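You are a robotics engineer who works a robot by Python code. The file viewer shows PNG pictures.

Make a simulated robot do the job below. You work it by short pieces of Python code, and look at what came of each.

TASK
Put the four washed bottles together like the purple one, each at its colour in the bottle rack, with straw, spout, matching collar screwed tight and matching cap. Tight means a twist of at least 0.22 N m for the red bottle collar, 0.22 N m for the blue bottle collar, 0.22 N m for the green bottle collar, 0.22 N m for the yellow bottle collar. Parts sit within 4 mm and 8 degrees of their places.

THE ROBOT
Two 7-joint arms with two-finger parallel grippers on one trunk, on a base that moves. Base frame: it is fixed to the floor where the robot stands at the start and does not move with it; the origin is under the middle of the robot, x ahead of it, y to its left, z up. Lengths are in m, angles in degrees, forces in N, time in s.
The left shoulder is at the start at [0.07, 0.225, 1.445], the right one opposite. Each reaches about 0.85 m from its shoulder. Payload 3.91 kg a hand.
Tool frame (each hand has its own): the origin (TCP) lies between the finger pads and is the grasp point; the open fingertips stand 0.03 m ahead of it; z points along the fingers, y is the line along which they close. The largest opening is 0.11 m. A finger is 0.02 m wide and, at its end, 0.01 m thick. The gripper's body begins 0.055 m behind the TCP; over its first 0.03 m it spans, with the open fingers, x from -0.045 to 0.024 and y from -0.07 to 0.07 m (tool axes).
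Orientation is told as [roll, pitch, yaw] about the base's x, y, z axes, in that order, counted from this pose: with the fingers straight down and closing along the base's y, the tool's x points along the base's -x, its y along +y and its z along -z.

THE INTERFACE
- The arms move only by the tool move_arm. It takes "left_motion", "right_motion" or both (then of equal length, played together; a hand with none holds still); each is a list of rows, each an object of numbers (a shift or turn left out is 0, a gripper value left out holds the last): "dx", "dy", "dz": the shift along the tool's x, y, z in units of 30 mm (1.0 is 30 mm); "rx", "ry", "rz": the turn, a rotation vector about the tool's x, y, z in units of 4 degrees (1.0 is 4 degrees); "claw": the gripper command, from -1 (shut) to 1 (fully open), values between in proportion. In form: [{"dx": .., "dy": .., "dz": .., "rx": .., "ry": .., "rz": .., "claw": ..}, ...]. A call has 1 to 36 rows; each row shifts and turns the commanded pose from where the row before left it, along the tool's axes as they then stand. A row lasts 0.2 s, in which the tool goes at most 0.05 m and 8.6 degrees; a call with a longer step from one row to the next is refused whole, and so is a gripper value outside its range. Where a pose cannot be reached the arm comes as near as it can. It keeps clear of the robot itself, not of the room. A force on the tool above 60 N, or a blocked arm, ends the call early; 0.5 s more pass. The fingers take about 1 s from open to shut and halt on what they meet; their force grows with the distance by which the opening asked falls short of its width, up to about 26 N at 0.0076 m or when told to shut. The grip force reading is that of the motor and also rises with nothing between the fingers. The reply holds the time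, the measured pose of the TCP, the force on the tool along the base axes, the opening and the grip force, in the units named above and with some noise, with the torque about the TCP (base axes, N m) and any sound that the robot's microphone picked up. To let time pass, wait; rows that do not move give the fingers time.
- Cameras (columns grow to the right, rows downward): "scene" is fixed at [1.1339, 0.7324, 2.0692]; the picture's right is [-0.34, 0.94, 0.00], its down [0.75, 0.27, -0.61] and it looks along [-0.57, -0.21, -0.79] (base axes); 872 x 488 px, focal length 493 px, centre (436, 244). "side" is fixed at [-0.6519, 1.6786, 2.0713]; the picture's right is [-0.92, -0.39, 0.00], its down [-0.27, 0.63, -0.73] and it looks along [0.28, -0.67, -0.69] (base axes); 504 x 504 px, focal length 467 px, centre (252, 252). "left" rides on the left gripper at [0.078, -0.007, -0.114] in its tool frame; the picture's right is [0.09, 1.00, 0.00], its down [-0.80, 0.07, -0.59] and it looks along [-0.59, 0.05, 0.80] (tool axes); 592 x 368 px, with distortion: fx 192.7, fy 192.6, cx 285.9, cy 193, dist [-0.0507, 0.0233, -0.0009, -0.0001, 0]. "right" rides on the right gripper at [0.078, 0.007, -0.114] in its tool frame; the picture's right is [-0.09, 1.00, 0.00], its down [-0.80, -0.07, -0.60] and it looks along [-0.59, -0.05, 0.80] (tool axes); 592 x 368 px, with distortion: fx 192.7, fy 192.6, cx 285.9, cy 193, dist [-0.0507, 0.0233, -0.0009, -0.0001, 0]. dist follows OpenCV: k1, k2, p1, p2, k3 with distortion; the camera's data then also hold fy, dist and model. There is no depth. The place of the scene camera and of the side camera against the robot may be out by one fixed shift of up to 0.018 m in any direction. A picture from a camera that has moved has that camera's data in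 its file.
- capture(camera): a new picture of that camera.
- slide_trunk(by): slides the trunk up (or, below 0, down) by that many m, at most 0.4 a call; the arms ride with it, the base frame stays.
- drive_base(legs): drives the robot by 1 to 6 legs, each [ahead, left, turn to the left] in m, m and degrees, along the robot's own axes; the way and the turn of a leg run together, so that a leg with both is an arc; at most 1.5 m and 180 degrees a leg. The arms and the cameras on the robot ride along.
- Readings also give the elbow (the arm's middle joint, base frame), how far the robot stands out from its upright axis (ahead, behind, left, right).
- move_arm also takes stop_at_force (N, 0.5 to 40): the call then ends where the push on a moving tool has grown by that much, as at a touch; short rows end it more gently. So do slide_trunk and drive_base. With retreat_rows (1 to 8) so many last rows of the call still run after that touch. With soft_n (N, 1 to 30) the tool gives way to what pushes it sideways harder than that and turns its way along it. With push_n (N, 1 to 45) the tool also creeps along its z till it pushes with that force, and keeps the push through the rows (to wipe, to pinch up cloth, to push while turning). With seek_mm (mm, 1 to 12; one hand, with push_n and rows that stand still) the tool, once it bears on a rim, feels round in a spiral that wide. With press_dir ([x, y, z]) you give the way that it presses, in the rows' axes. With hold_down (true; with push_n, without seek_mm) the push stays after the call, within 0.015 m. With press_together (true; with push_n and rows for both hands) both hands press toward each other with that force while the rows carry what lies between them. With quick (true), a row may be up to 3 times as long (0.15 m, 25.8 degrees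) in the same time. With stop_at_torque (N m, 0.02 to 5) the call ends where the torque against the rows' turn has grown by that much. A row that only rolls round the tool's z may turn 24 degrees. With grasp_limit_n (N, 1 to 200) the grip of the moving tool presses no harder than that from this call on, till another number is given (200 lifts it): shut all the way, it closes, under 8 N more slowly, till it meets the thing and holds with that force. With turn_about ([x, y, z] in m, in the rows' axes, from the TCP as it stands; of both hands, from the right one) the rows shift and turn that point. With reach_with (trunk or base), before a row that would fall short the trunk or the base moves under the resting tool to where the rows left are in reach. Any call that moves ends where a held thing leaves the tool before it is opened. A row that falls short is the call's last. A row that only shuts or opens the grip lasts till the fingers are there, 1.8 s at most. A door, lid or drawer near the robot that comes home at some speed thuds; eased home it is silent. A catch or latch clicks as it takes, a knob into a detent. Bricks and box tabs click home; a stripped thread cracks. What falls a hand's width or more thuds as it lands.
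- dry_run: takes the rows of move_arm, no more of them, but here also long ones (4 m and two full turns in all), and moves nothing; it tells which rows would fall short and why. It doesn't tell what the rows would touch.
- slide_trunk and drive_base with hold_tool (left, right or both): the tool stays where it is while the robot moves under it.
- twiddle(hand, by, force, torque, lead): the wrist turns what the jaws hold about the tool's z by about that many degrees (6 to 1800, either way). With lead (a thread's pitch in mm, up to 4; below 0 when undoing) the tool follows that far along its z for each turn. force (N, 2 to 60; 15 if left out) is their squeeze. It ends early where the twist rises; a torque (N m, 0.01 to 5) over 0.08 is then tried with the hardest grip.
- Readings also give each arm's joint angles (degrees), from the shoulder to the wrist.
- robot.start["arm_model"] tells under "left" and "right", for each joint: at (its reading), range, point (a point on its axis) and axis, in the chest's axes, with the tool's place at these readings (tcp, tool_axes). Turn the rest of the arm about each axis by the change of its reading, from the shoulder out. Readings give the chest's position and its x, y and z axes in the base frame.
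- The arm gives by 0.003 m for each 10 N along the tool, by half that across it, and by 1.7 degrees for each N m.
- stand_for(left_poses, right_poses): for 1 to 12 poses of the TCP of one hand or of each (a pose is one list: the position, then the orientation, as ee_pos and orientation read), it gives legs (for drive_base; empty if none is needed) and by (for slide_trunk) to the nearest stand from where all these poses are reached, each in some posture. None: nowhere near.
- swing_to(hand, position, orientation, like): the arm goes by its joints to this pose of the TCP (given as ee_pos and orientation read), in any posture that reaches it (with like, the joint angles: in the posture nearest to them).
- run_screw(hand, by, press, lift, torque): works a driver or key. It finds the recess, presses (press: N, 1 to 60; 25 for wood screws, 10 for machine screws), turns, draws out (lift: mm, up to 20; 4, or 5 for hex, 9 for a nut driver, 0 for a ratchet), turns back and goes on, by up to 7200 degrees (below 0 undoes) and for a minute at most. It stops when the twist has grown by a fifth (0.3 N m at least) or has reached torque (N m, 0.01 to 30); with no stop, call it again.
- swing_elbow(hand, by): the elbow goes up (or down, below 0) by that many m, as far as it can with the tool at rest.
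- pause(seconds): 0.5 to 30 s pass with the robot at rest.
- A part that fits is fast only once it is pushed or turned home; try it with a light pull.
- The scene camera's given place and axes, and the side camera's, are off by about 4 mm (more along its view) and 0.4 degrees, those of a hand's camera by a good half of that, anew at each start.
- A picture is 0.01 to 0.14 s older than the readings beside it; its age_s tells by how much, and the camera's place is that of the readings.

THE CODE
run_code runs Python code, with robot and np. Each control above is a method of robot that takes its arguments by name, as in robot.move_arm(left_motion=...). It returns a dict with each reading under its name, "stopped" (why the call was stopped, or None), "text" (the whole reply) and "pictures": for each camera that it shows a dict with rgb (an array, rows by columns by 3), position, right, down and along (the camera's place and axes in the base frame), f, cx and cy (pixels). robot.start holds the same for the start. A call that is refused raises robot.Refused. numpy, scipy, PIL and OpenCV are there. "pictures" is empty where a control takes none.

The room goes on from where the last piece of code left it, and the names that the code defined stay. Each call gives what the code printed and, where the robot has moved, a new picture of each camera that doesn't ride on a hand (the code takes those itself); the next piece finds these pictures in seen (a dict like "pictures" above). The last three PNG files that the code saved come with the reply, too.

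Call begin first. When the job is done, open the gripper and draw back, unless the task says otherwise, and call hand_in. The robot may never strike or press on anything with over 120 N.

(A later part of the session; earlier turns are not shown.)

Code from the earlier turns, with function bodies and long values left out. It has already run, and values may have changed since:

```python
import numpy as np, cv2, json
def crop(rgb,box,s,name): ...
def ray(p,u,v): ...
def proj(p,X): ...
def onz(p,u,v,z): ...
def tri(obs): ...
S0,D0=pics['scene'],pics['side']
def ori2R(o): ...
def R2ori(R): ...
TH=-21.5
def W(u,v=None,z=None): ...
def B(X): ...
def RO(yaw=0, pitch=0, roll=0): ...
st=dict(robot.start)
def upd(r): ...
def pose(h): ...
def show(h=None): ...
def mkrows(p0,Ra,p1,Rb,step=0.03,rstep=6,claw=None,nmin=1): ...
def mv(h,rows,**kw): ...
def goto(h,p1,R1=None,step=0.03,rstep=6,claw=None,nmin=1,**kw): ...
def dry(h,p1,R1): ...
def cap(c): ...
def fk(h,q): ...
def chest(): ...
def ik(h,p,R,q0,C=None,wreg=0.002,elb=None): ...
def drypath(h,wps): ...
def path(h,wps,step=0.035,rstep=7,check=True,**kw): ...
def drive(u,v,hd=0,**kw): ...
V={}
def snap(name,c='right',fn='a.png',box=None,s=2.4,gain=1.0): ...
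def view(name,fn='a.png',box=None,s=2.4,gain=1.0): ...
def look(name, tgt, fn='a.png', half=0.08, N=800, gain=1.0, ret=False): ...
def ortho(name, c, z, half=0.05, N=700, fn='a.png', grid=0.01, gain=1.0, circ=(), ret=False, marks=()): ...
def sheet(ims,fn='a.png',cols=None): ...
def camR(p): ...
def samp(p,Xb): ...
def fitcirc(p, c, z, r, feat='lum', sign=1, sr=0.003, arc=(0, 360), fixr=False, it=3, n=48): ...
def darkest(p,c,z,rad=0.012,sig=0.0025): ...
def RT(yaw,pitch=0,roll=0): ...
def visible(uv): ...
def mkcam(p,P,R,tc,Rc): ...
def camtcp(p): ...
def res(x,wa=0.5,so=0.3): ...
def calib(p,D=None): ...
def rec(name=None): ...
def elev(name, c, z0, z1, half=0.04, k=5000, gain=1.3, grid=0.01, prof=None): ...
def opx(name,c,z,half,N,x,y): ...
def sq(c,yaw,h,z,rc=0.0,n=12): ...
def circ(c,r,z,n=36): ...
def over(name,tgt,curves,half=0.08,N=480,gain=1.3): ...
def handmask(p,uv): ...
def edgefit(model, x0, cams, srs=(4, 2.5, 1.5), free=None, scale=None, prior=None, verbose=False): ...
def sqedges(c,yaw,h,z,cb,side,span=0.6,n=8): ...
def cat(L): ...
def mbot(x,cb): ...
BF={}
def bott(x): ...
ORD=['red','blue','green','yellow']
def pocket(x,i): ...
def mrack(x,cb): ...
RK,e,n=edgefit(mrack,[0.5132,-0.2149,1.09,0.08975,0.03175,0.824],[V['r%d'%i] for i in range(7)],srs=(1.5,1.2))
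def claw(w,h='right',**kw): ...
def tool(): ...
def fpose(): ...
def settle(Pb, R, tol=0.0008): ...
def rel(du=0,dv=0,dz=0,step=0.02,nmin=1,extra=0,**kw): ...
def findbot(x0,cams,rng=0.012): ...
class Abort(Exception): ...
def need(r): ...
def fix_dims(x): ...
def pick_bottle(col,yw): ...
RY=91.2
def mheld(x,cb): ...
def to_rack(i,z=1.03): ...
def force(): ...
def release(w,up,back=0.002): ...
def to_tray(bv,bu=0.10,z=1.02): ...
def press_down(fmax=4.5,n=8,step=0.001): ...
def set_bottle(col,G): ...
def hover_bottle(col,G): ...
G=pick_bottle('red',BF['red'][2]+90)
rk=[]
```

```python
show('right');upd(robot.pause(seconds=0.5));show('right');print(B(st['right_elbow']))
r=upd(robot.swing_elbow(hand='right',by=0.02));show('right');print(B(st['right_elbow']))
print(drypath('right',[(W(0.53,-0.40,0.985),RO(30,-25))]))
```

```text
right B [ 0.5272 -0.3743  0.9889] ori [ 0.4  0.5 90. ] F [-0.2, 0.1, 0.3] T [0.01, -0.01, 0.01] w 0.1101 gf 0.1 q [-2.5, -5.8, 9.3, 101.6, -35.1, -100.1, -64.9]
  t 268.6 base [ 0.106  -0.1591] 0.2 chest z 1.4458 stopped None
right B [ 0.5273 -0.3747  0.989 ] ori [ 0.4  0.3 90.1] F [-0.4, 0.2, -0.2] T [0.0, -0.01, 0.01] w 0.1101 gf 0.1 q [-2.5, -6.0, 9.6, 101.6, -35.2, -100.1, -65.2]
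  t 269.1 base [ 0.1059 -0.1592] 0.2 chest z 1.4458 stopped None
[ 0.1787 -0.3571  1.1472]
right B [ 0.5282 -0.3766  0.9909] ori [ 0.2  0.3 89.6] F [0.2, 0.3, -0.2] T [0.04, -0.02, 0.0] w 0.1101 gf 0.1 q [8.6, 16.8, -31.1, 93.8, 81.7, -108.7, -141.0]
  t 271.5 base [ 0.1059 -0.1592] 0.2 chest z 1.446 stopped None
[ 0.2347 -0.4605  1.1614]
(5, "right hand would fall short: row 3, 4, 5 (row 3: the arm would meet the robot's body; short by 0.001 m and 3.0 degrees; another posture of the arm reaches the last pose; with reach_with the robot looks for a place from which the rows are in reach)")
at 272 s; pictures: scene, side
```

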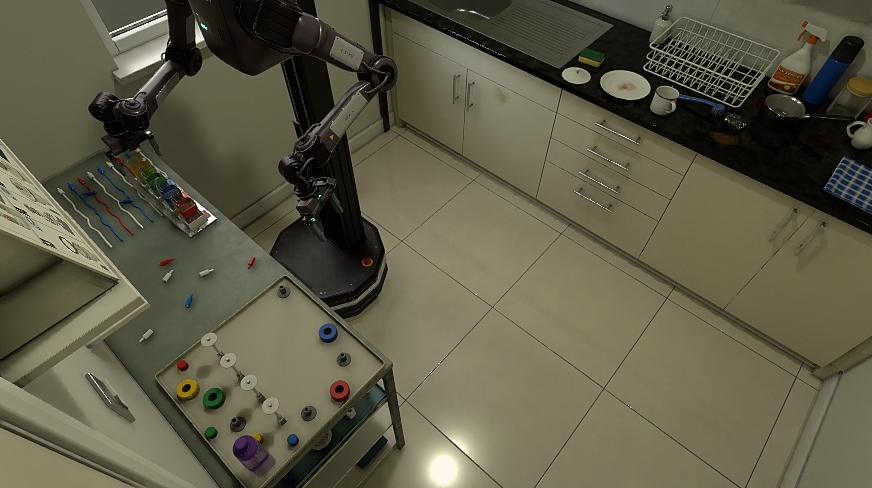

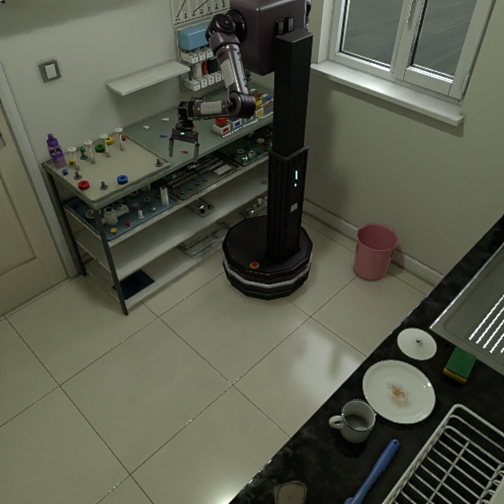

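```python
r=upd(robot.swing_elbow(hand='right',by=-0.012));show('right');print(B(st['right_elbow']))
NK={}
def mbot2(x,cb):
    u,v,yaw,h,z0,z1,z2,hb=x
    return cat([sqedges((u,v),yaw,hb,z1,cb,1),sqedges((u,v),yaw,hb,z2,cb,1),sqedges((u,v),yaw,hb,z1,cb,-1),sqedges((u,v),yaw,hb,z2,cb,-1)])
for i,col in enumerate(ORD):
    c=pocket(RK,i);x,e,n=edgefit(mbot2,[*c,1.2,0.0263,0.793,0.8526,0.874,0.0269],[V[k] for k in rk],srs=(2,1.5),free=[0,1,2,5,6]);NK[col]=x;print(col,x,x[:2]-c,e,n)
sheet([ortho(k,pocket(RK,ORD.index(c)),0.919,0.035,400,ret=True,gain=1.3,circ=[(*pocket(RK,ORD.index(c)),0.02)]) for k,c in (('k0','red'),('k1','blue'),('k2','green'),('k3','yellow'))],'b.png')
```

```text
right B [ 0.5277 -0.3753  0.9883] ori [ 0.3  0.2 89.6] F [-0.1, 0.4, 0.8] T [0.0, 0.02, -0.01] w 0.1101 gf 0.1 q [4.4, 13.0, -24.4, 96.7, 67.7, -104.6, -132.7]
  t 272.3 base [ 0.1059 -0.1592] 0.2 chest z 1.447 stopped None
[ 0.2156 -0.4437  1.1536]
red [ 0.5141 -0.2121  0.7601  0.0263  0.793   0.8471  0.8703  0.0269] [0.0014 0.0025] 0.19275634981365133 45
blue [ 0.5156 -0.3036  2.8254  0.0263  0.793   0.8497  0.8724  0.0269] [0.001  0.0008] 0.2578011594745965 85
green [ 0.5171 -0.3942  0.4572  0.0263  0.793   0.8527  0.8748  0.0269] [0.0006 0.    ] 0.2835385361369184 101
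yellow [ 0.5184 -0.4844  0.8571  0.0263  0.793   0.8514  0.8745  0.0269] [ 0.     -0.0002] 0.26218324130095255 97
at 272 s; pictures: scene, side, b.png
```

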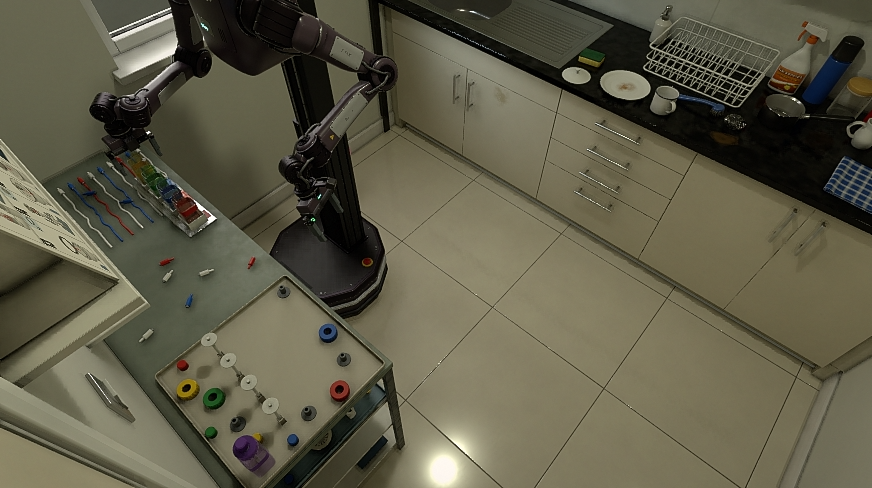

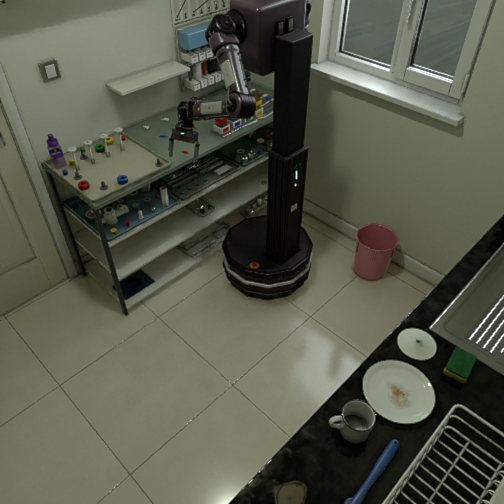

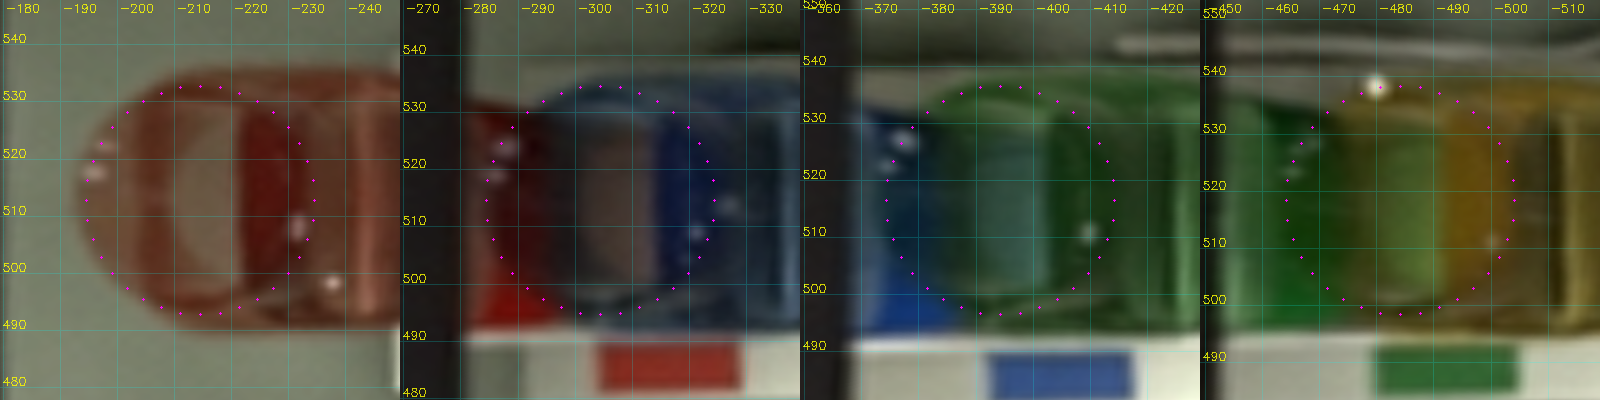

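```python
r=upd(robot.swing_elbow(hand='right',by=-0.01));show('right');print(B(st['right_elbow']))
to_tray(0.60,0.14);show('right')
path('right',[(W(0.66,0.38,0.99),RO(60,-10)),(W(0.72,0.36,0.99),RO(0,-20))]);rec('u0');show('right')
path('right',[(W(0.72,0.48,0.99),RO(0,-20))]);rec('u1')
path('right',[(W(0.72,0.29,0.99),RO(0,-20))]);rec('u2')
path('right',[(W(0.70,0.27,0.97),RO(60,-10))]);rec('u3')
path('right',[(W(0.70,0.42,0.97),RO(60,-10))]);rec('u4');show('right')
view('u0',gain=1.3);view('u3','b.png',gain=1.3)
```

```text
right B [ 0.5281 -0.3755  0.9886] ori [ 0.2  0.2 89.6] F [1.0, 1.2, -0.2] T [-0.01, 0.0, 0.0] w 0.1101 gf 0.0 q [0.3, 9.3, -17.7, 99.8, 49.8, -101.5, -121.1]
  t 273.1 base [ 0.1059 -0.1592] 0.2 chest z 1.4471 stopped None
[ 0.1921 -0.4286  1.1483]
right B [0.5645 0.3853 1.0202] ori [-0.3  0.2 91.1] F [0.3, -0.5, -0.1] T [-0.01, 0.01, -0.02] w 0.1101 gf 0.0 q [0.5, 13.1, -17.9, 105.1, 48.5, -106.7, -120.3]
  t 278.8 base [0.1373 0.611 ] -0.2 chest z 1.4458 stopped None
right B [0.7205 0.3605 0.9925] ori [  0.2 -19.9   0.1] F [0.0, -0.9, -0.6] T [0.01, -0.02, -0.01] w 0.1101 gf 0.1 q [14.5, -8.0, 7.5, 81.9, 25.4, -73.9, -33.1]
  t 283.3 base [0.1374 0.6112] -0.2 chest z 1.446 stopped None
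right B [0.6995 0.4216 0.9701] ori [ -0.1 -10.   59.8] F [0.2, -0.4, 0.2] T [0.02, 0.0, 0.0] w 0.1101 gf 0.1 q [18.3, -5.9, 9.1, 73.5, -14.4, -86.6, -52.9]
  t 291.2 base [0.1374 0.6111] -0.2 chest z 1.4455 stopped None
at 291 s; pictures: scene, side, a.png, b.png
```

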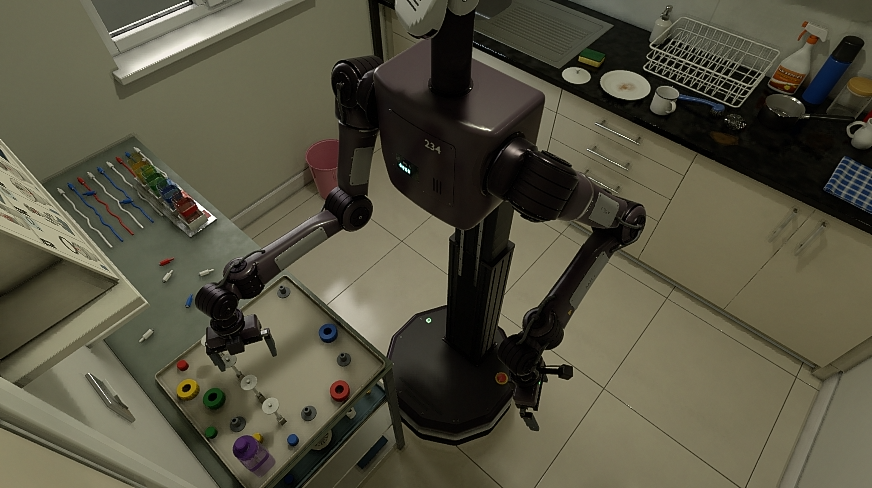

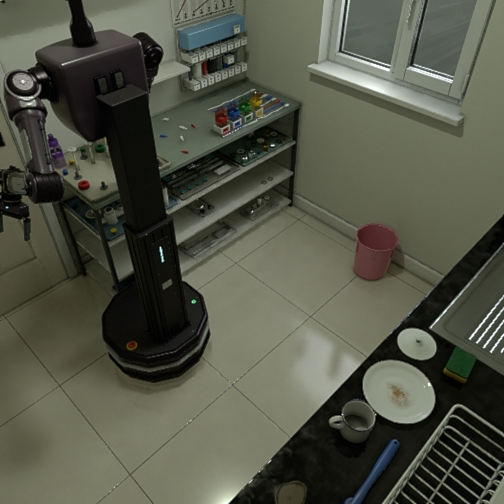

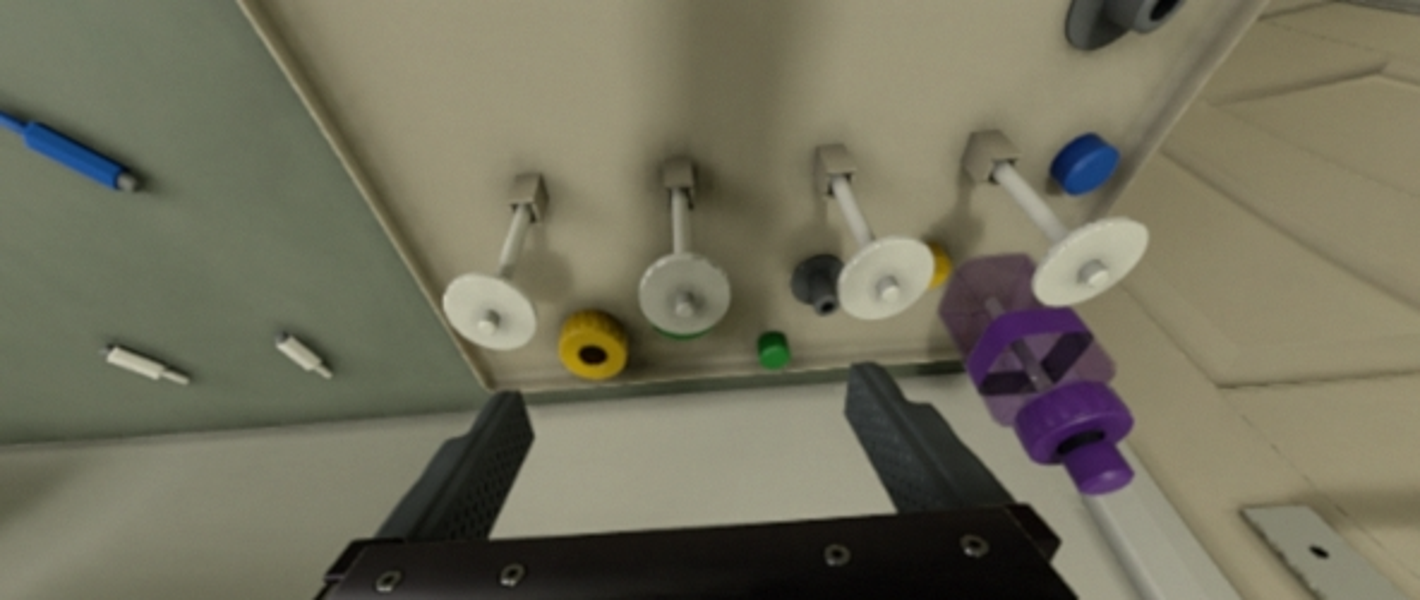

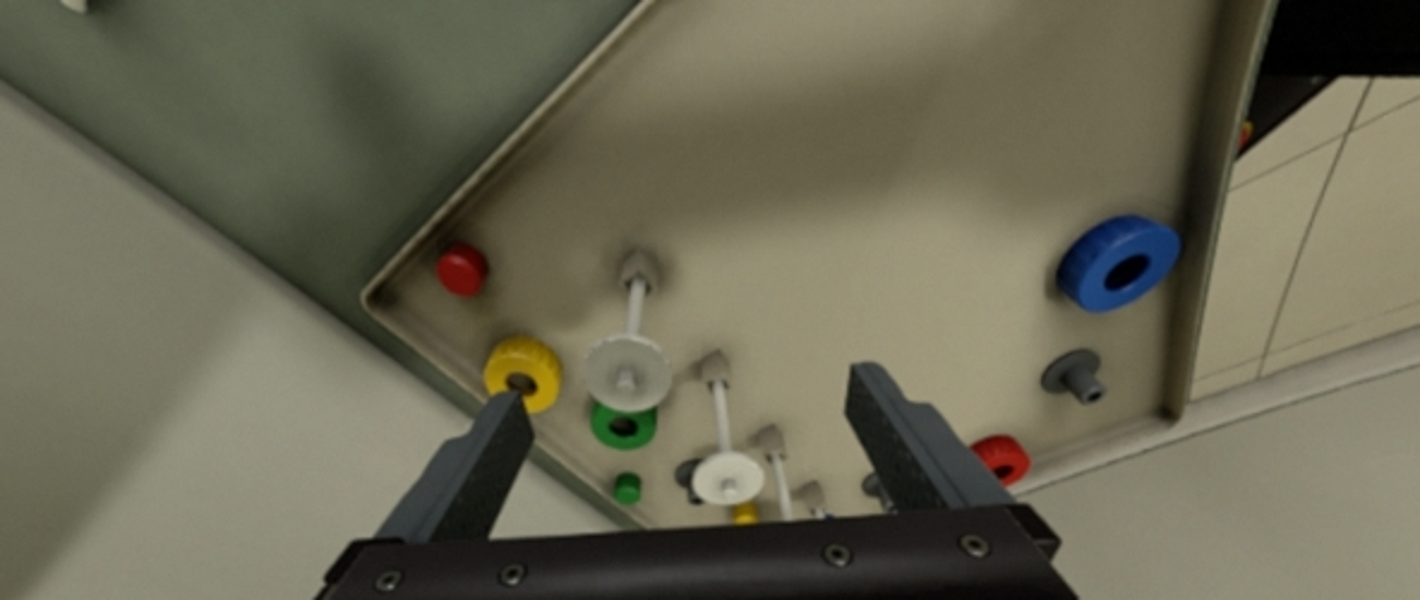

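```python
def cyl(c,r,zt,zb,cb,n=32,mode='sil'):
    a=np.linspace(0,2*np.pi,n,endpoint=False);N=np.c_[np.cos(a),np.sin(a),0*a];T=np.c_[-N[:,1],N[:,0],0*a]
    P=np.array([c[0],c[1],zt])+r*N;face=((cb-P)*N).sum(1)>0
    if mode=='sil':P[face,2]=zb
    U=np.ones(n,bool) if mode in('sil','all') else (~face if mode=='far' else face)
    return P,T,U
def mcyl(x,cb): return cyl(x[:2],x[2],x[3],x[4],cb)
def mcollar(x,cb): return cat([cyl(x[:2],x[2],x[3],x[4],cb),cyl(x[:2],x[5],x[3],0,cb,16,'all')])
def mspout(x,cb): return cat([cyl(x[:2],x[2],x[3],x[4],cb,32),cyl(x[:2],x[5],x[6],0,cb,12,'all')])
tk=[k for k in V if k[0] in 'bcdsu' and 'tcp' in V[k]]+['y1','y2','t']
PT={}
def nearest(X,n=10,keys=None):
    L=[(np.linalg.norm(B(V[k]['position'])-X),k) for k in (keys or tk) if handmask(V[k],proj(V[k],W(X)))[0] and (W(X)-V[k]['position'])@V[k]['along']>0.05]
    return [k for d,k in sorted(L)[:n]]
ims=[]
for i,v in enumerate((0.276,0.364,0.450,0.537)):
    kk=nearest(np.array([0.736,v,0.9]),8)
    x,e,n=edgefit(mcyl,[0.736,v,0.02,0.90,0.897],[V[k] for k in kk],srs=(5,3,2,1.5));PT['straw%d'%i]=x;print('straw',i,x,e,n,kk)
    ims.append(over(kk[0],x[[0,1,3]],[circ(x,x[2],x[3]),circ(x,x[2],x[4])],half=0.035,N=300))
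for col,c in (('red',(0.5862,0.5895)),('blue',(0.4944,0.438)),('green',(0.816,0.359)),('yellow',(0.848,0.285))):
    kk=nearest(np.array([*c,0.806]),10)
    x,e,n=edgefit(mcollar,[*c,0.025,0.806,0.786,0.0105],[V[k] for k in kk],srs=(4,3,2,1.5));PT['collar'+col]=x;print('collar',col,x,e,n)
    ims.append(over(kk[0],x[[0,1,3]],[circ(x,x[2],x[3]),circ(x,x[2],x[4]),circ(x,x[5],x[3])],half=0.04,N=300))
for col,c in (('red',(0.820,0.214)),('blue',(0.747,0.595)),('green',(0.870,0.429)),('yellow',(0.802,0.527))):
    kk=nearest(np.array([*c,0.806]),10)
    x,e,n=edgefit(mcyl,[*c,0.0125,0.804,0.786],[V[k] for k in kk],srs=(4,3,2,1.5));PT['cap'+col]=x;print('cap',col,x,e,n)
    ims.append(over(kk[0],x[[0,1,3]],[circ(x,x[2],x[3]),circ(x,x[2],x[4])],half=0.035,N=300))
print(B(onz(S0,130+525/5,260+805/5,0.829)))
for i,c in enumerate(((0.490,0.231),(0.5174,0.527),(0.677,0.569),(0.826,0.452))):
    kk=nearest(np.array([*c,0.806]),10)
    x,e,n=edgefit(mspout,[*c,0.0195,0.788,0.785,0.004,0.8155],[V[k] for k in kk],srs=(4,3,2,1.5));PT['spout%d'%i]=x;print('spout',i,x,e,n)
    ims.append(over(kk[0],x[[0,1,3]]+[0,0,0.01],[circ(x,x[2],x[3]),circ(x,x[5],x[6])],half=0.035,N=300))
sheet(ims,cols=4)
```

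```text
straw 0 [0.7333 0.2769 0.0195 0.902  0.899 ] 0.21458141530160232 216 ['u3', 'u2', 'u0', 'b3', 'b1', 'b2', 'y2', 'u1']
straw 1 [0.7337 0.3628 0.0195 0.9021 0.8985] 0.265539473513975 235 ['u4', 'u0', 'u2', 'u1', 'u3', 'b1', 'b4', 's2']
straw 2 [0.7335 0.4489 0.0197 0.9022 0.9017] 0.295776038106688 241 ['u1', 'u4', 'u0', 's2', 'u2', 'b0', 'cb45', 'd4']
straw 3 [0.7351 0.5351 0.0195 0.9015 0.8982] 0.2752763452528974 199 ['s2', 'u1', 'cb90', 'c-90', 'd4', 'd3', 'u4', 'b0']
collar red [0.5861 0.5896 0.0248 0.8058 0.7837 0.0109] 0.1972888992578138 479
collar blue [0.4947 0.4388 0.0245 0.8075 0.7827 0.0112] 0.20284449774281701 444
collar green [0.8147 0.3585 0.0244 0.8074 0.7842 0.0105] 0.2864754086256294 396
collar yellow [0.8462 0.2872 0.0249 0.8076 0.7852 0.0102] 0.27443309545814876 431
cap red [0.819  0.2144 0.0122 0.8032 0.7852] 0.26786089045938344 251
cap blue [0.7473 0.5952 0.0125 0.8009 0.7833] 0.20398353844666628 302
cap green [0.87   0.4269 0.012  0.8023 0.7842] 0.19550845994330984 302
cap yellow [0.804  0.5265 0.0128 0.8008 0.7827] 0.32188119676156757 257
[0.8187 0.461  0.829 ]
spout 0 [0.4904 0.2289 0.0199 0.7863 0.7839 0.0041 0.8157] 0.19944033050822083 245
spout 1 [0.5175 0.5273 0.0198 0.7864 0.7834 0.0043 0.8157] 0.10481009878743364 415
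spout 2 [0.6776 0.5694 0.0197 0.7863 0.7829 0.0044 0.8152] 0.18236531755534943 390
spout 3 [0.8186 0.4514 0.0178 0.7952 0.7964 0.0021 0.8157] 0.40720100220929806 278
at 291 s; pictures: a.png
```

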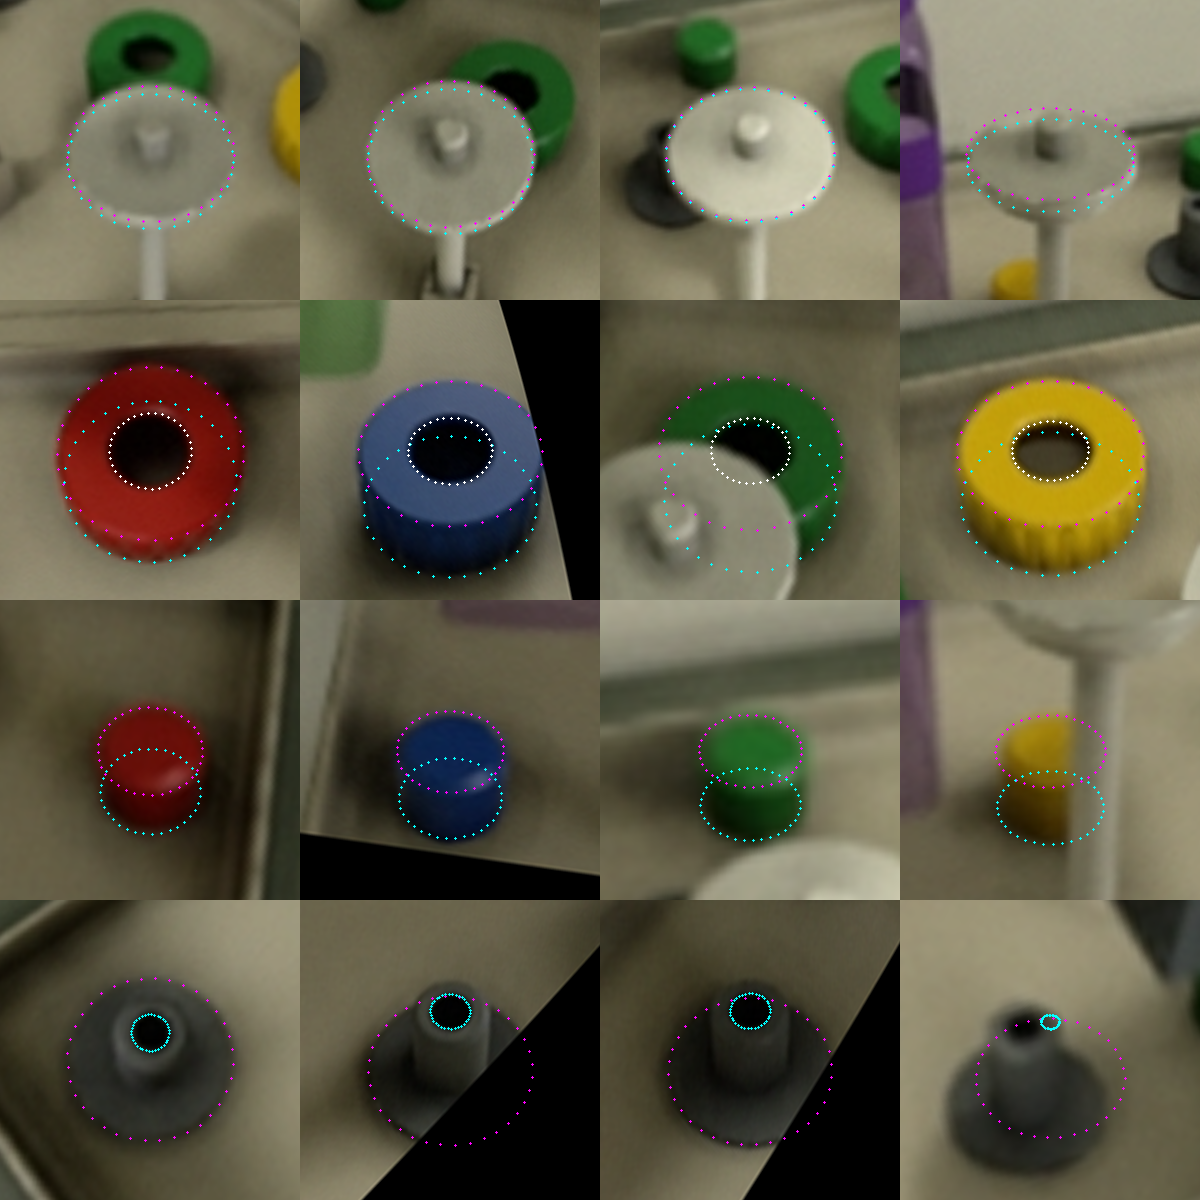

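```python
x,e,n=edgefit(mspout,[0.815,0.459,0.0199,0.7863,0.7835,0.0042,0.8157],[V[k] for k in nearest(np.array([0.815,0.459,0.8]),10)],srs=(4,3,2,1.5),free=[0,1]);PT['spout3']=x;print(x,e,n)
def hover(c,z,R,w,zsafe):
    if abs(st['right_grip_width']-w)>0.002:claw(w)
    P=tool()[0]
    wp=[]
    if P[2]<zsafe-0.003:wp.append((W(P[0],P[1],zsafe),None))
    wp+=[(W(c[0],c[1],max(zsafe,z)),R)]
    if z<zsafe:wp+=[(W(c[0],c[1],z),R)]
    path('right',wp);return settle((c[0],c[1],z),R)
def pick_straw(i,yw=45):
    x=PT['straw%d'%i].copy();x[2:]=(0.0195,0.902,0.899);R=RO(yw)
    p=hover(x,0.975,R,0.11,0.99);V['pre']=p
    x2,e,n=edgefit(mcyl,x,[p],free=[0,1],srs=(2.5,1.5));print('check',x2[:2]-x[:2],e,n)
    im=over(p,x[[0,1,3]],[circ(x2,x[2],x[3])],half=0.05,N=400);sheet([im])
    if np.linalg.norm(x2[:2]-x[:2])>0.003 or e>0.4:raise Abort('straw moved')
    claw(0.024);T=B(p['tcp']);d=x2[:2]-T[:2]
    need(rel(du=d[0],dv=d[1],dz=0.939-T[2],stop_at_force=3));g=rec('g0');print(B(g['tcp']))
    r=rel(dz=-0.012,step=0.001,stop_at_force=2);show('right');g=rec('g1');print('touch',B(g['tcp']))
    sheet([im]+[over(k,x[[0,1,3]],[circ(x2,x[2],x[3])],half=0.05,N=400) for k in('g0','g1')])
    return x2
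x2=pick_straw(0)
```

```text
[0.8142 0.4556 0.0199 0.7863 0.7835 0.0042 0.8157] 0.29622353051597383 389
check [-0.0009 -0.0001] 0.22332947496772 30
[0.7339 0.2765 0.94  ]
STOP: stopped in row 11 (right hand): the force on the tool changed by as much as was asked; the commanded pose now lies on the row's line, as far along as the tool got
right B [0.7335 0.2773 0.9336] ori [ 0.   0.  45.3] F [0.1, -0.7, 0.6] T [-0.02, -0.03, 0.03] w 0.0236 gf 0.1 q [32.7, 7.9, 9.4, 46.4, -9.1, -79.6, -48.7]
  t 300.4 base [0.1374 0.6111] -0.2 chest z 1.447 stopped stopped in row 11 (right hand): the force on the tool changed by as much as was asked; the commanded pose now lies on the row's line, as far along as the tool got
touch [0.7343 0.2772 0.934 ]
at 300 s; pictures: scene, side, a.png
```

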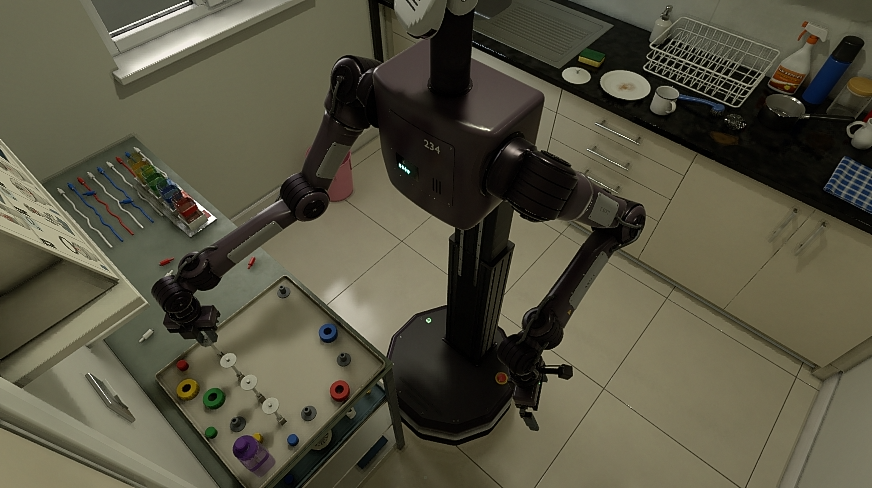

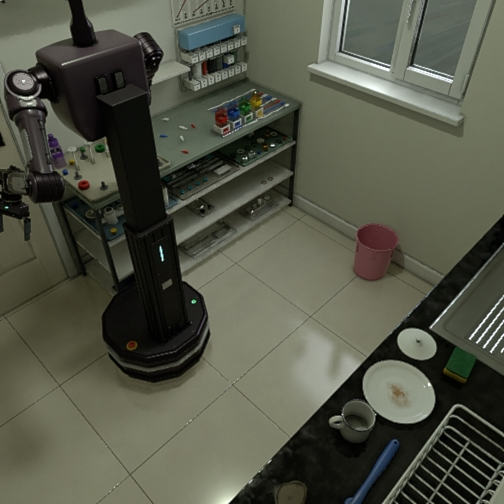

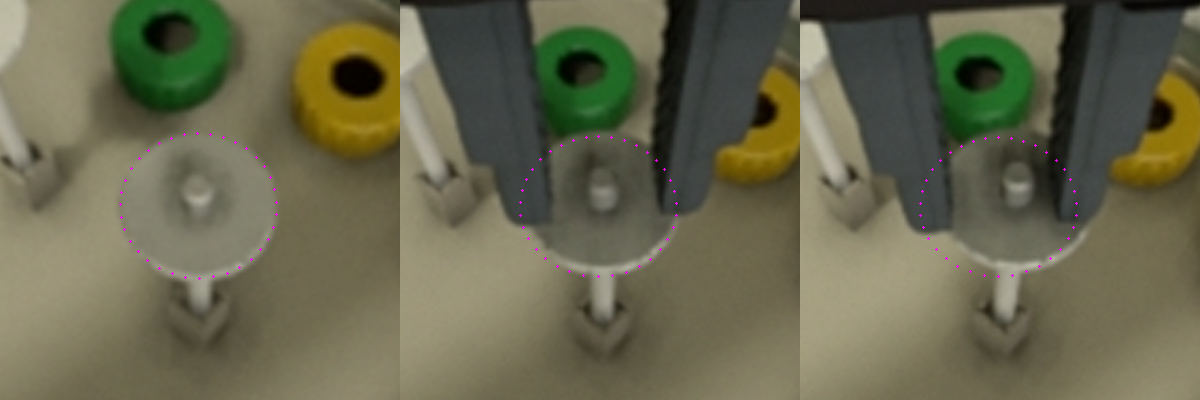

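```python
rel(dz=0.001);claw(0.0);show('right');rec('g1')
need(rel(dz=0.04,step=0.005,stop_at_force=5));show('right');rec('g2')
sheet([V[k]['rgb'][60:240,200:380].repeat(3,0).repeat(3,1) for k in('g1','g2')])
```

```text
right B [0.7323 0.2765 0.9354] ori [ 0.1 -0.2 45.3] F [0.3, -0.7, -0.3] T [-0.01, 0.0, 0.01] w 0.0067 gf 25.7 q [32.4, 8.0, 9.6, 47.0, -9.2, -80.1, -48.7]
  t 301.9 base [0.1374 0.6112] -0.2 chest z 1.447 stopped None
right B [0.7329 0.2771 0.9724] ori [-0.  -0.2 45.3] F [0.7, -0.6, -0.8] T [0.01, 0.01, -0.01] w 0.0066 gf 26.1 q [30.8, 7.2, 11.1, 55.9, -10.4, -87.2, -48.2]
  t 304.1 base [0.1374 0.6111] -0.2 chest z 1.447 stopped None
at 304 s; pictures: scene, side, a.png
```

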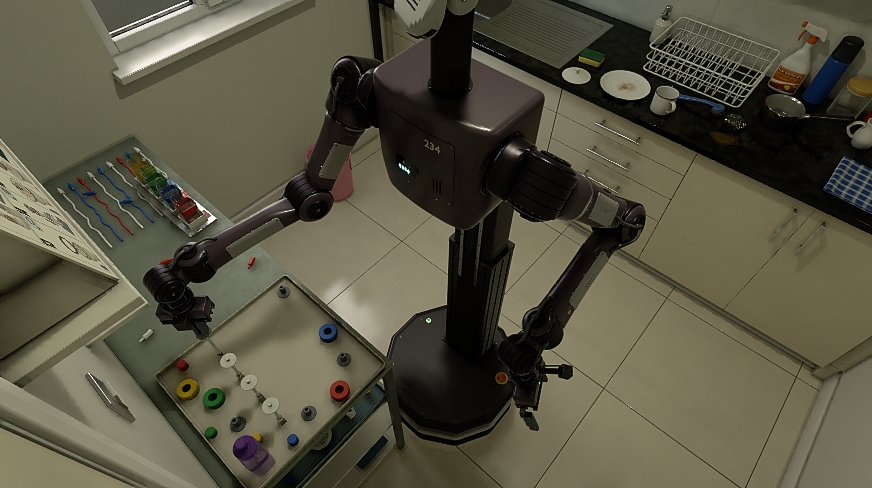

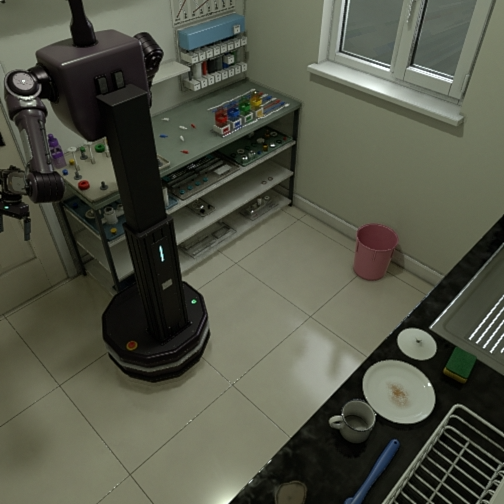

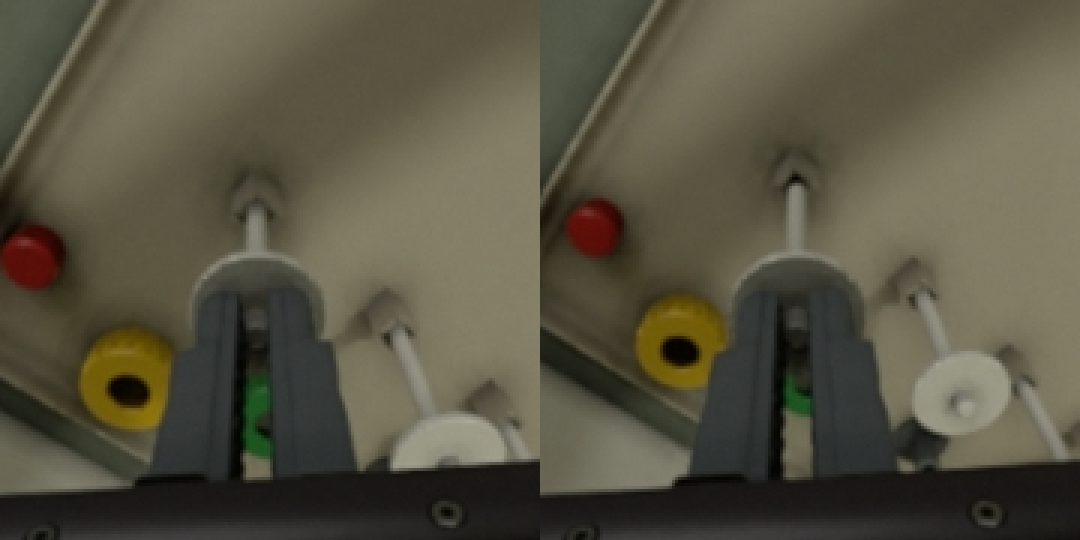

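```python
def base():
    x=st['robot x, y, heading'];return B([x[0],x[1],0])[:2],x[2]-TH
def carry(col,z):
    (bu,bv),hd=base();P,o=tool()
    path('right',[(W(bu+0.45,bv-0.26,max(P[2],min(z,1.0))),RO(70)),(W(bu+0.43,bv-0.225,z),RO(RY))],step=0.025)
    c=pocket(RK,ORD.index(col))
    need(drive(0.085,min(c[1]+0.225,0.02)))
    path('right',[(W(*c,z),RO(RY))],step=0.02);return c
def mrackb(x,cb):
    # rack rims and the bottles' bands, moved together
    L=[mrack(x,cb)]
    for i in range(4):L.append(mbot2([*pocket(x,i),x[2],0,0,0.8526,0.874,0.0269],cb))
    return cat(L)
def mdisc(x,cb):
    P,T,U=cyl(x[:2],x[2],x[3],x[4],cb,72);d=cb[:2]-x[:2];d/=np.linalg.norm(d)
    return P,T,((P[:,:2]-x[:2])@d/x[2]>x[5])
c=carry('yellow',1.078);p=settle((*c,1.078),RO(RY));V['h']=p;show('right');T=B(p['tcp'])
xd,e,n=edgefit(mdisc,[T[0],T[1],0.0195,T[2]-0.0328,T[2]-0.0358,0.3],[p],free=[0,1],srs=(3,2,1.5));print('disc-tcp',xd[:2]-T[:2],e,n)
xr,e,n=edgefit(mrackb,RK,[p],srs=(1.5,1.2),free=[0,1]);print('rack',xr[:2]-RK[:2],e,n)
sheet([over(p,(*c,0.95),[circ(c,0.021,0.919),circ(xd,0.0195,xd[4]),circ(xd,0.004,T[2]-0.151,12)],half=0.07,N=600)])
```

```text
right B [ 0.5174 -0.4845  1.0792] ori [-0.2 -0.2 91. ] F [-0.2, -0.7, -0.6] T [0.02, 0.0, -0.01] w 0.0066 gf 25.7 q [0.5, -9.7, 9.8, 113.4, -24.2, -113.8, -78.4]
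  t 313.7 base [ 0.0886 -0.2638] 0.2 chest z 1.4459 stopped None
disc-tcp [-0.0004  0.0012] 0.16845078208118802 25
rack [-0.0005 -0.0011] 0.16670302158685363 95
at 314 s; pictures: scene, side, a.png
```

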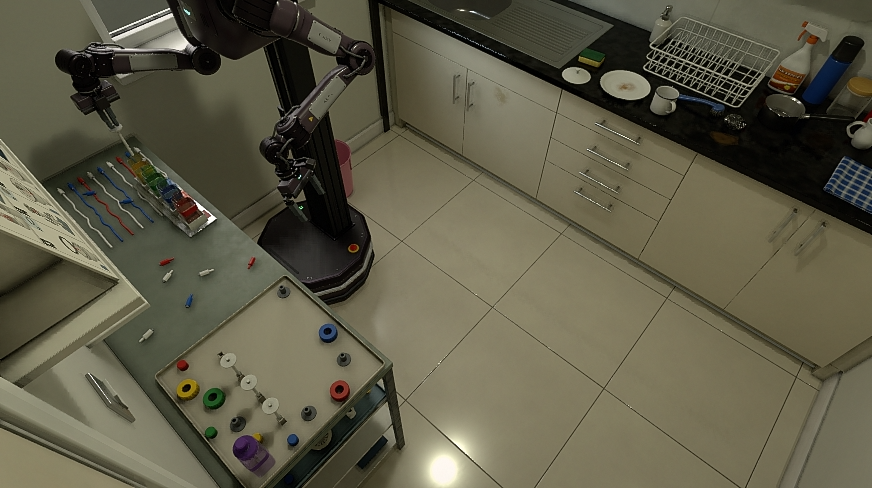

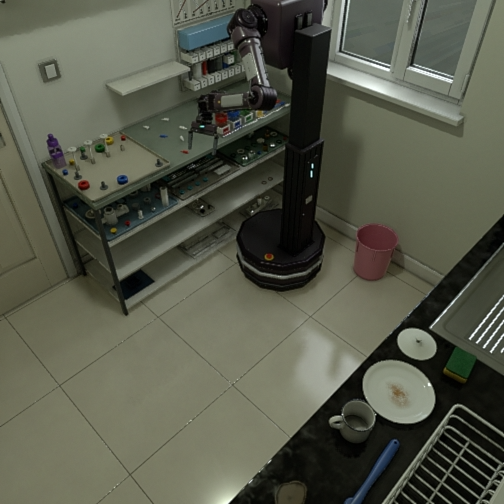

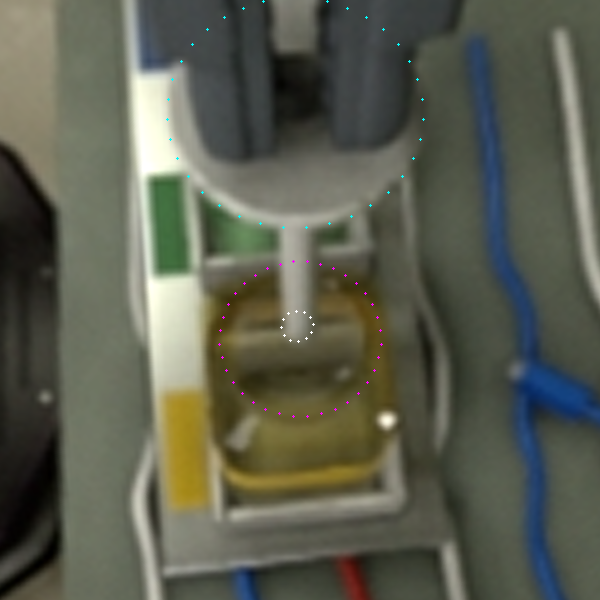

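```python
def bottle_here(p,col):
    c=pocket(RK,ORD.index(col))
    xr,e,n=edgefit(mrackb,RK,[p],srs=(1.5,1.2),free=[0,1]);print(' rack',xr[:2]-RK[:2],round(e,2),n)
    if np.abs(xr[:2]-RK[:2]).max()>0.0025 or e>0.35:raise Abort('rack fit')
    return pocket(xr,ORD.index(col))
def seat_straw(col):
    c=pocket(RK,ORD.index(col));T=tool()[0]
    need(rel(dz=0.968-T[2],step=0.015,stop_at_force=3));p=rec('h');T=B(p['tcp'])
    xd,e,n=edgefit(mdisc,[T[0],T[1],0.0195,T[2]-0.0328,T[2]-0.0358,0.3],[p],free=[0,1],srs=(3,2,1.5));print(' disc-tcp',xd[:2]-T[:2],round(e,2),n)
    cb=bottle_here(p,col);d=cb-xd[:2];print(' corr',d,'T',T)
    im=over(p,(*c,0.92),[circ(cb,0.021,0.919),circ(xd,0.0195,xd[4]),np.vstack([sq(cb,1.2,0.0269,z,0.008) for z in(0.8526,0.874)])],half=0.05,N=450);sheet([im])
    if np.linalg.norm(d)>0.005:raise Abort('corr')
    rel(du=d[0],dv=d[1])
    r=rel(dz=-0.02,step=0.001,stop_at_force=2.5);show('right');p=rec('h2');print(' stop at',B(p['tcp']))
    sheet([im,over(p,(*c,0.92),[circ(cb,0.021,0.919)],half=0.05,N=450)])
seat_straw('yellow')
```

```text
disc-tcp [-0.0004  0.0011] 0.11 29
 rack [-0.0001 -0.0003] 0.22 80
 corr [ 0.     -0.0011] T [ 0.5187 -0.4845  0.9661]
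STOP: stopped in row 10 (right hand): the force on the tool changed by as much as was asked; the commanded pose now lies on the row's line, as far along as the tool got
right B [ 0.5195 -0.4861  0.9595] ori [-0.3 -0.2 91. ] F [0.1, 0.4, 0.6] T [-0.01, -0.01, 0.02] w 0.0066 gf 25.4 q [-3.8, -2.2, 6.6, 97.8, -24.7, -93.8, -72.8]
  t 321.7 base [ 0.0886 -0.2638] 0.2 chest z 1.4459 stopped stopped in row 10 (right hand): the force on the tool changed by as much as was asked; the commanded pose now lies on the row's line, as far along as the tool got
 stop at [ 0.519  -0.4862  0.9588]
at 322 s; pictures: scene, side, a.png
```

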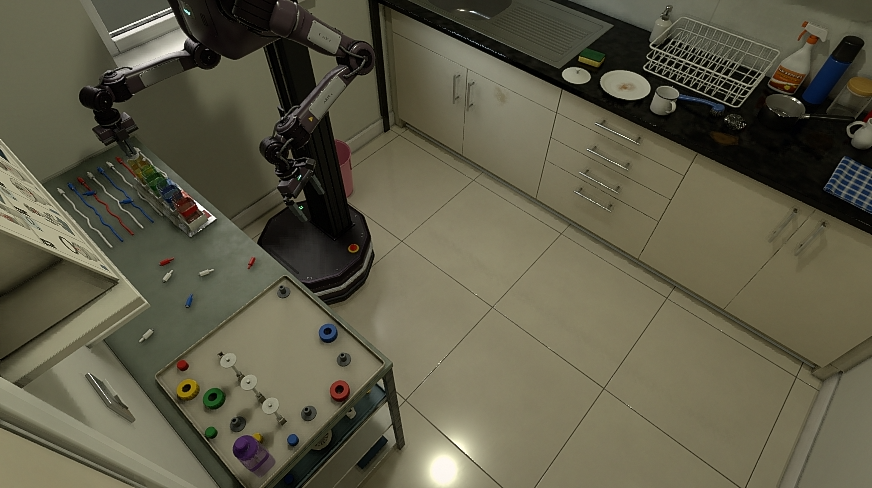

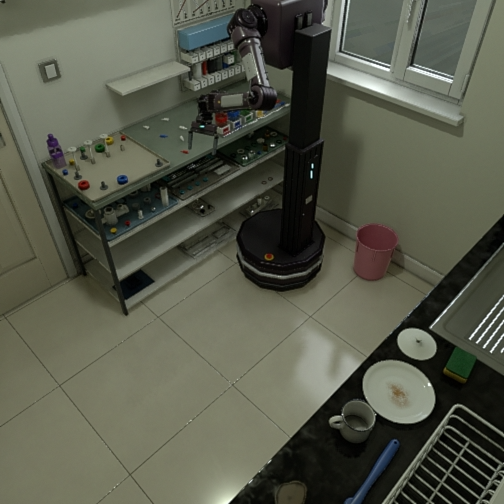

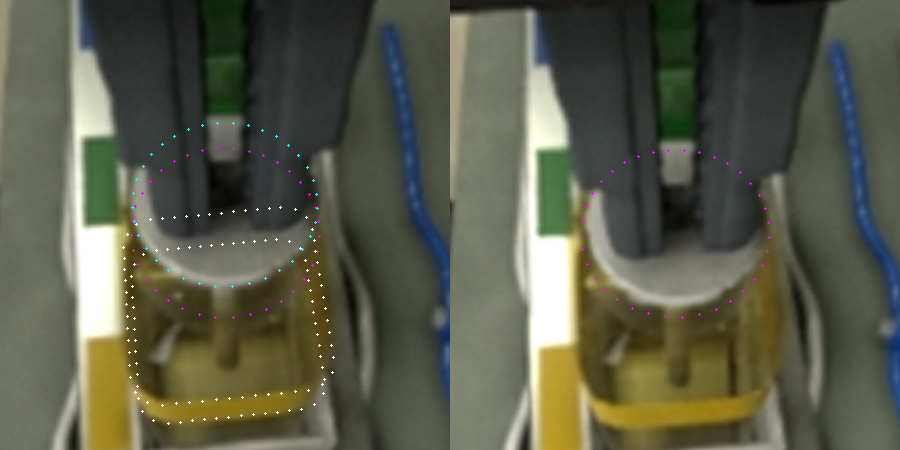

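```python
kk=[k for k in ('s2','u0','u1','u2','u4','cb90','c-90','d3','d11','d10') ]
def mpurp(x,cb): return cat([cyl(x[:2],x[2],x[3],0,cb,32,'far'),cyl(x[:2],x[4],x[5],x[6],cb,48)])
xp,e,n=edgefit(mpurp,[0.831,0.578,0.0125,0.953,0.025,0.925,0.903],[V[k] for k in kk],srs=(4,3,2,1.5));print(xp,e,n)
xq,e,n=edgefit(mbot2,[0.831,0.578,5,0.0263,0.787,0.8466,0.868,0.0269],[V[k] for k in kk],srs=(5,3,2,1.5),free=[0,1,2,5,6]);print(xq,e,n)
old=[k for k in V if k[0] in 'bcd' and 'tcp' in V[k]]+['s1']
for col in('red','green','blue'):
    x,e,n=edgefit(lambda x,cb:cyl(x[:2],x[2],x[3],0,cb,48,'far'),[*BF[col][:2],0.021,0.914],[V[k] for k in old],srs=(3,2,1.5),free=[2,3]);print(col,x,e,n)
sheet([elev('s2',xp,0.86,0.98,k=7000,grid=0.005),elev('u1',xp,0.86,0.98,k=7000,grid=0,prof=[(xp[2],xp[3]),(xp[4],xp[5]),(xp[4],xp[6])]),elev('d6',BF['green'],0.83,0.95,k=7000,grid=0.005)])
```

```text
[0.8301 0.5777 0.0111 0.9562 0.0246 0.9271 0.9041] 0.2678524074615624 352
[ 0.8307  0.5782 -0.2849  0.0263  0.787   0.8454  0.8671  0.0269] 0.29620953145212137 400
red [0.614  0.4695 0.02   0.9153] 0.28384614114688905 323
green [0.53   0.3632 0.02   0.9152] 0.3781283733907996 126
blue [0.6471 0.363  0.0195 0.916 ] 0.31036557683739885 250
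at 322 s; pictures: a.png
```

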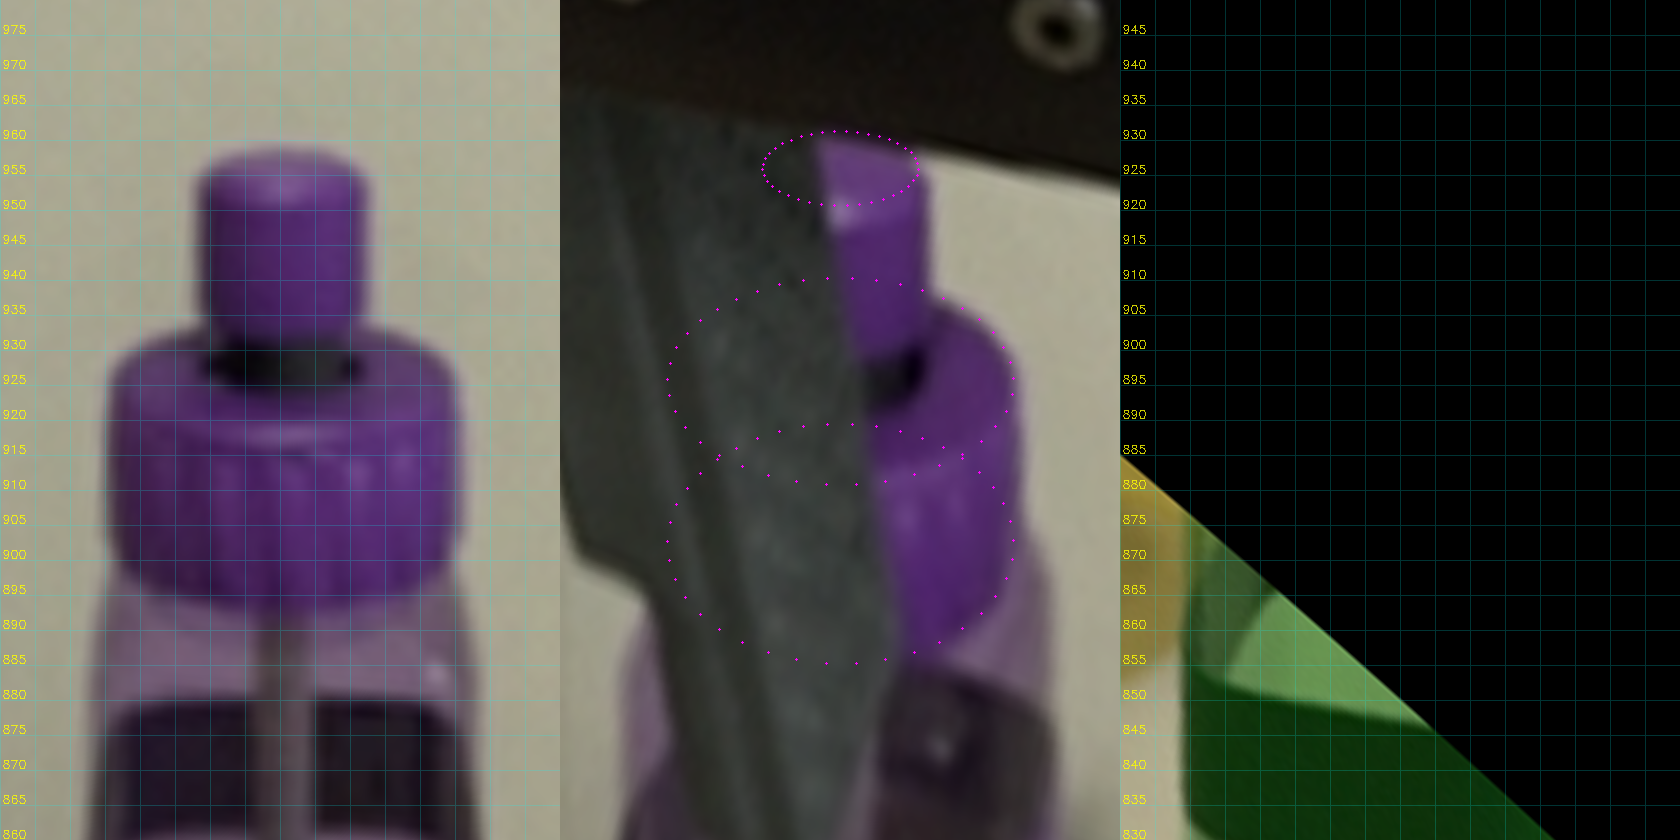

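```python
press_down(2.5,4);rel(dz=0.0015);claw(0.024);need(rel(dz=0.025));claw(0.11)
def inspect(col,z=0.99,tag='i'):
    c=pocket(RK,ORD.index(col));L=[]
    for j,(du,dv) in enumerate(((0,0.05),(0,-0.05))):
        path('right',[(W(c[0]+du,c[1]+dv,z),RO(RY))]);L.append(rec(tag+str(j)))
    return L
L=inspect('yellow')
x,e,n=edgefit(mcyl,[*c,0.0195,0.925,0.922],L,free=[0,1,3,4],srs=(3,2,1.5));print(x,x[:2]-c,e,n)
sheet([over(p,(*c,0.92),[circ(x,0.0195,x[3])],half=0.05,N=450) for p in L])
```

```text
pressed [ 0.519  -0.4856  0.9594] [-0.6682  0.0592  3.4   ] [-0.0014  0.0854  0.    ]
[ 0.5181 -0.4848  0.0195  0.9266  0.9255] [-0.0003 -0.0007] 0.19630730413926287 64
at 330 s; pictures: scene, side, a.png
```

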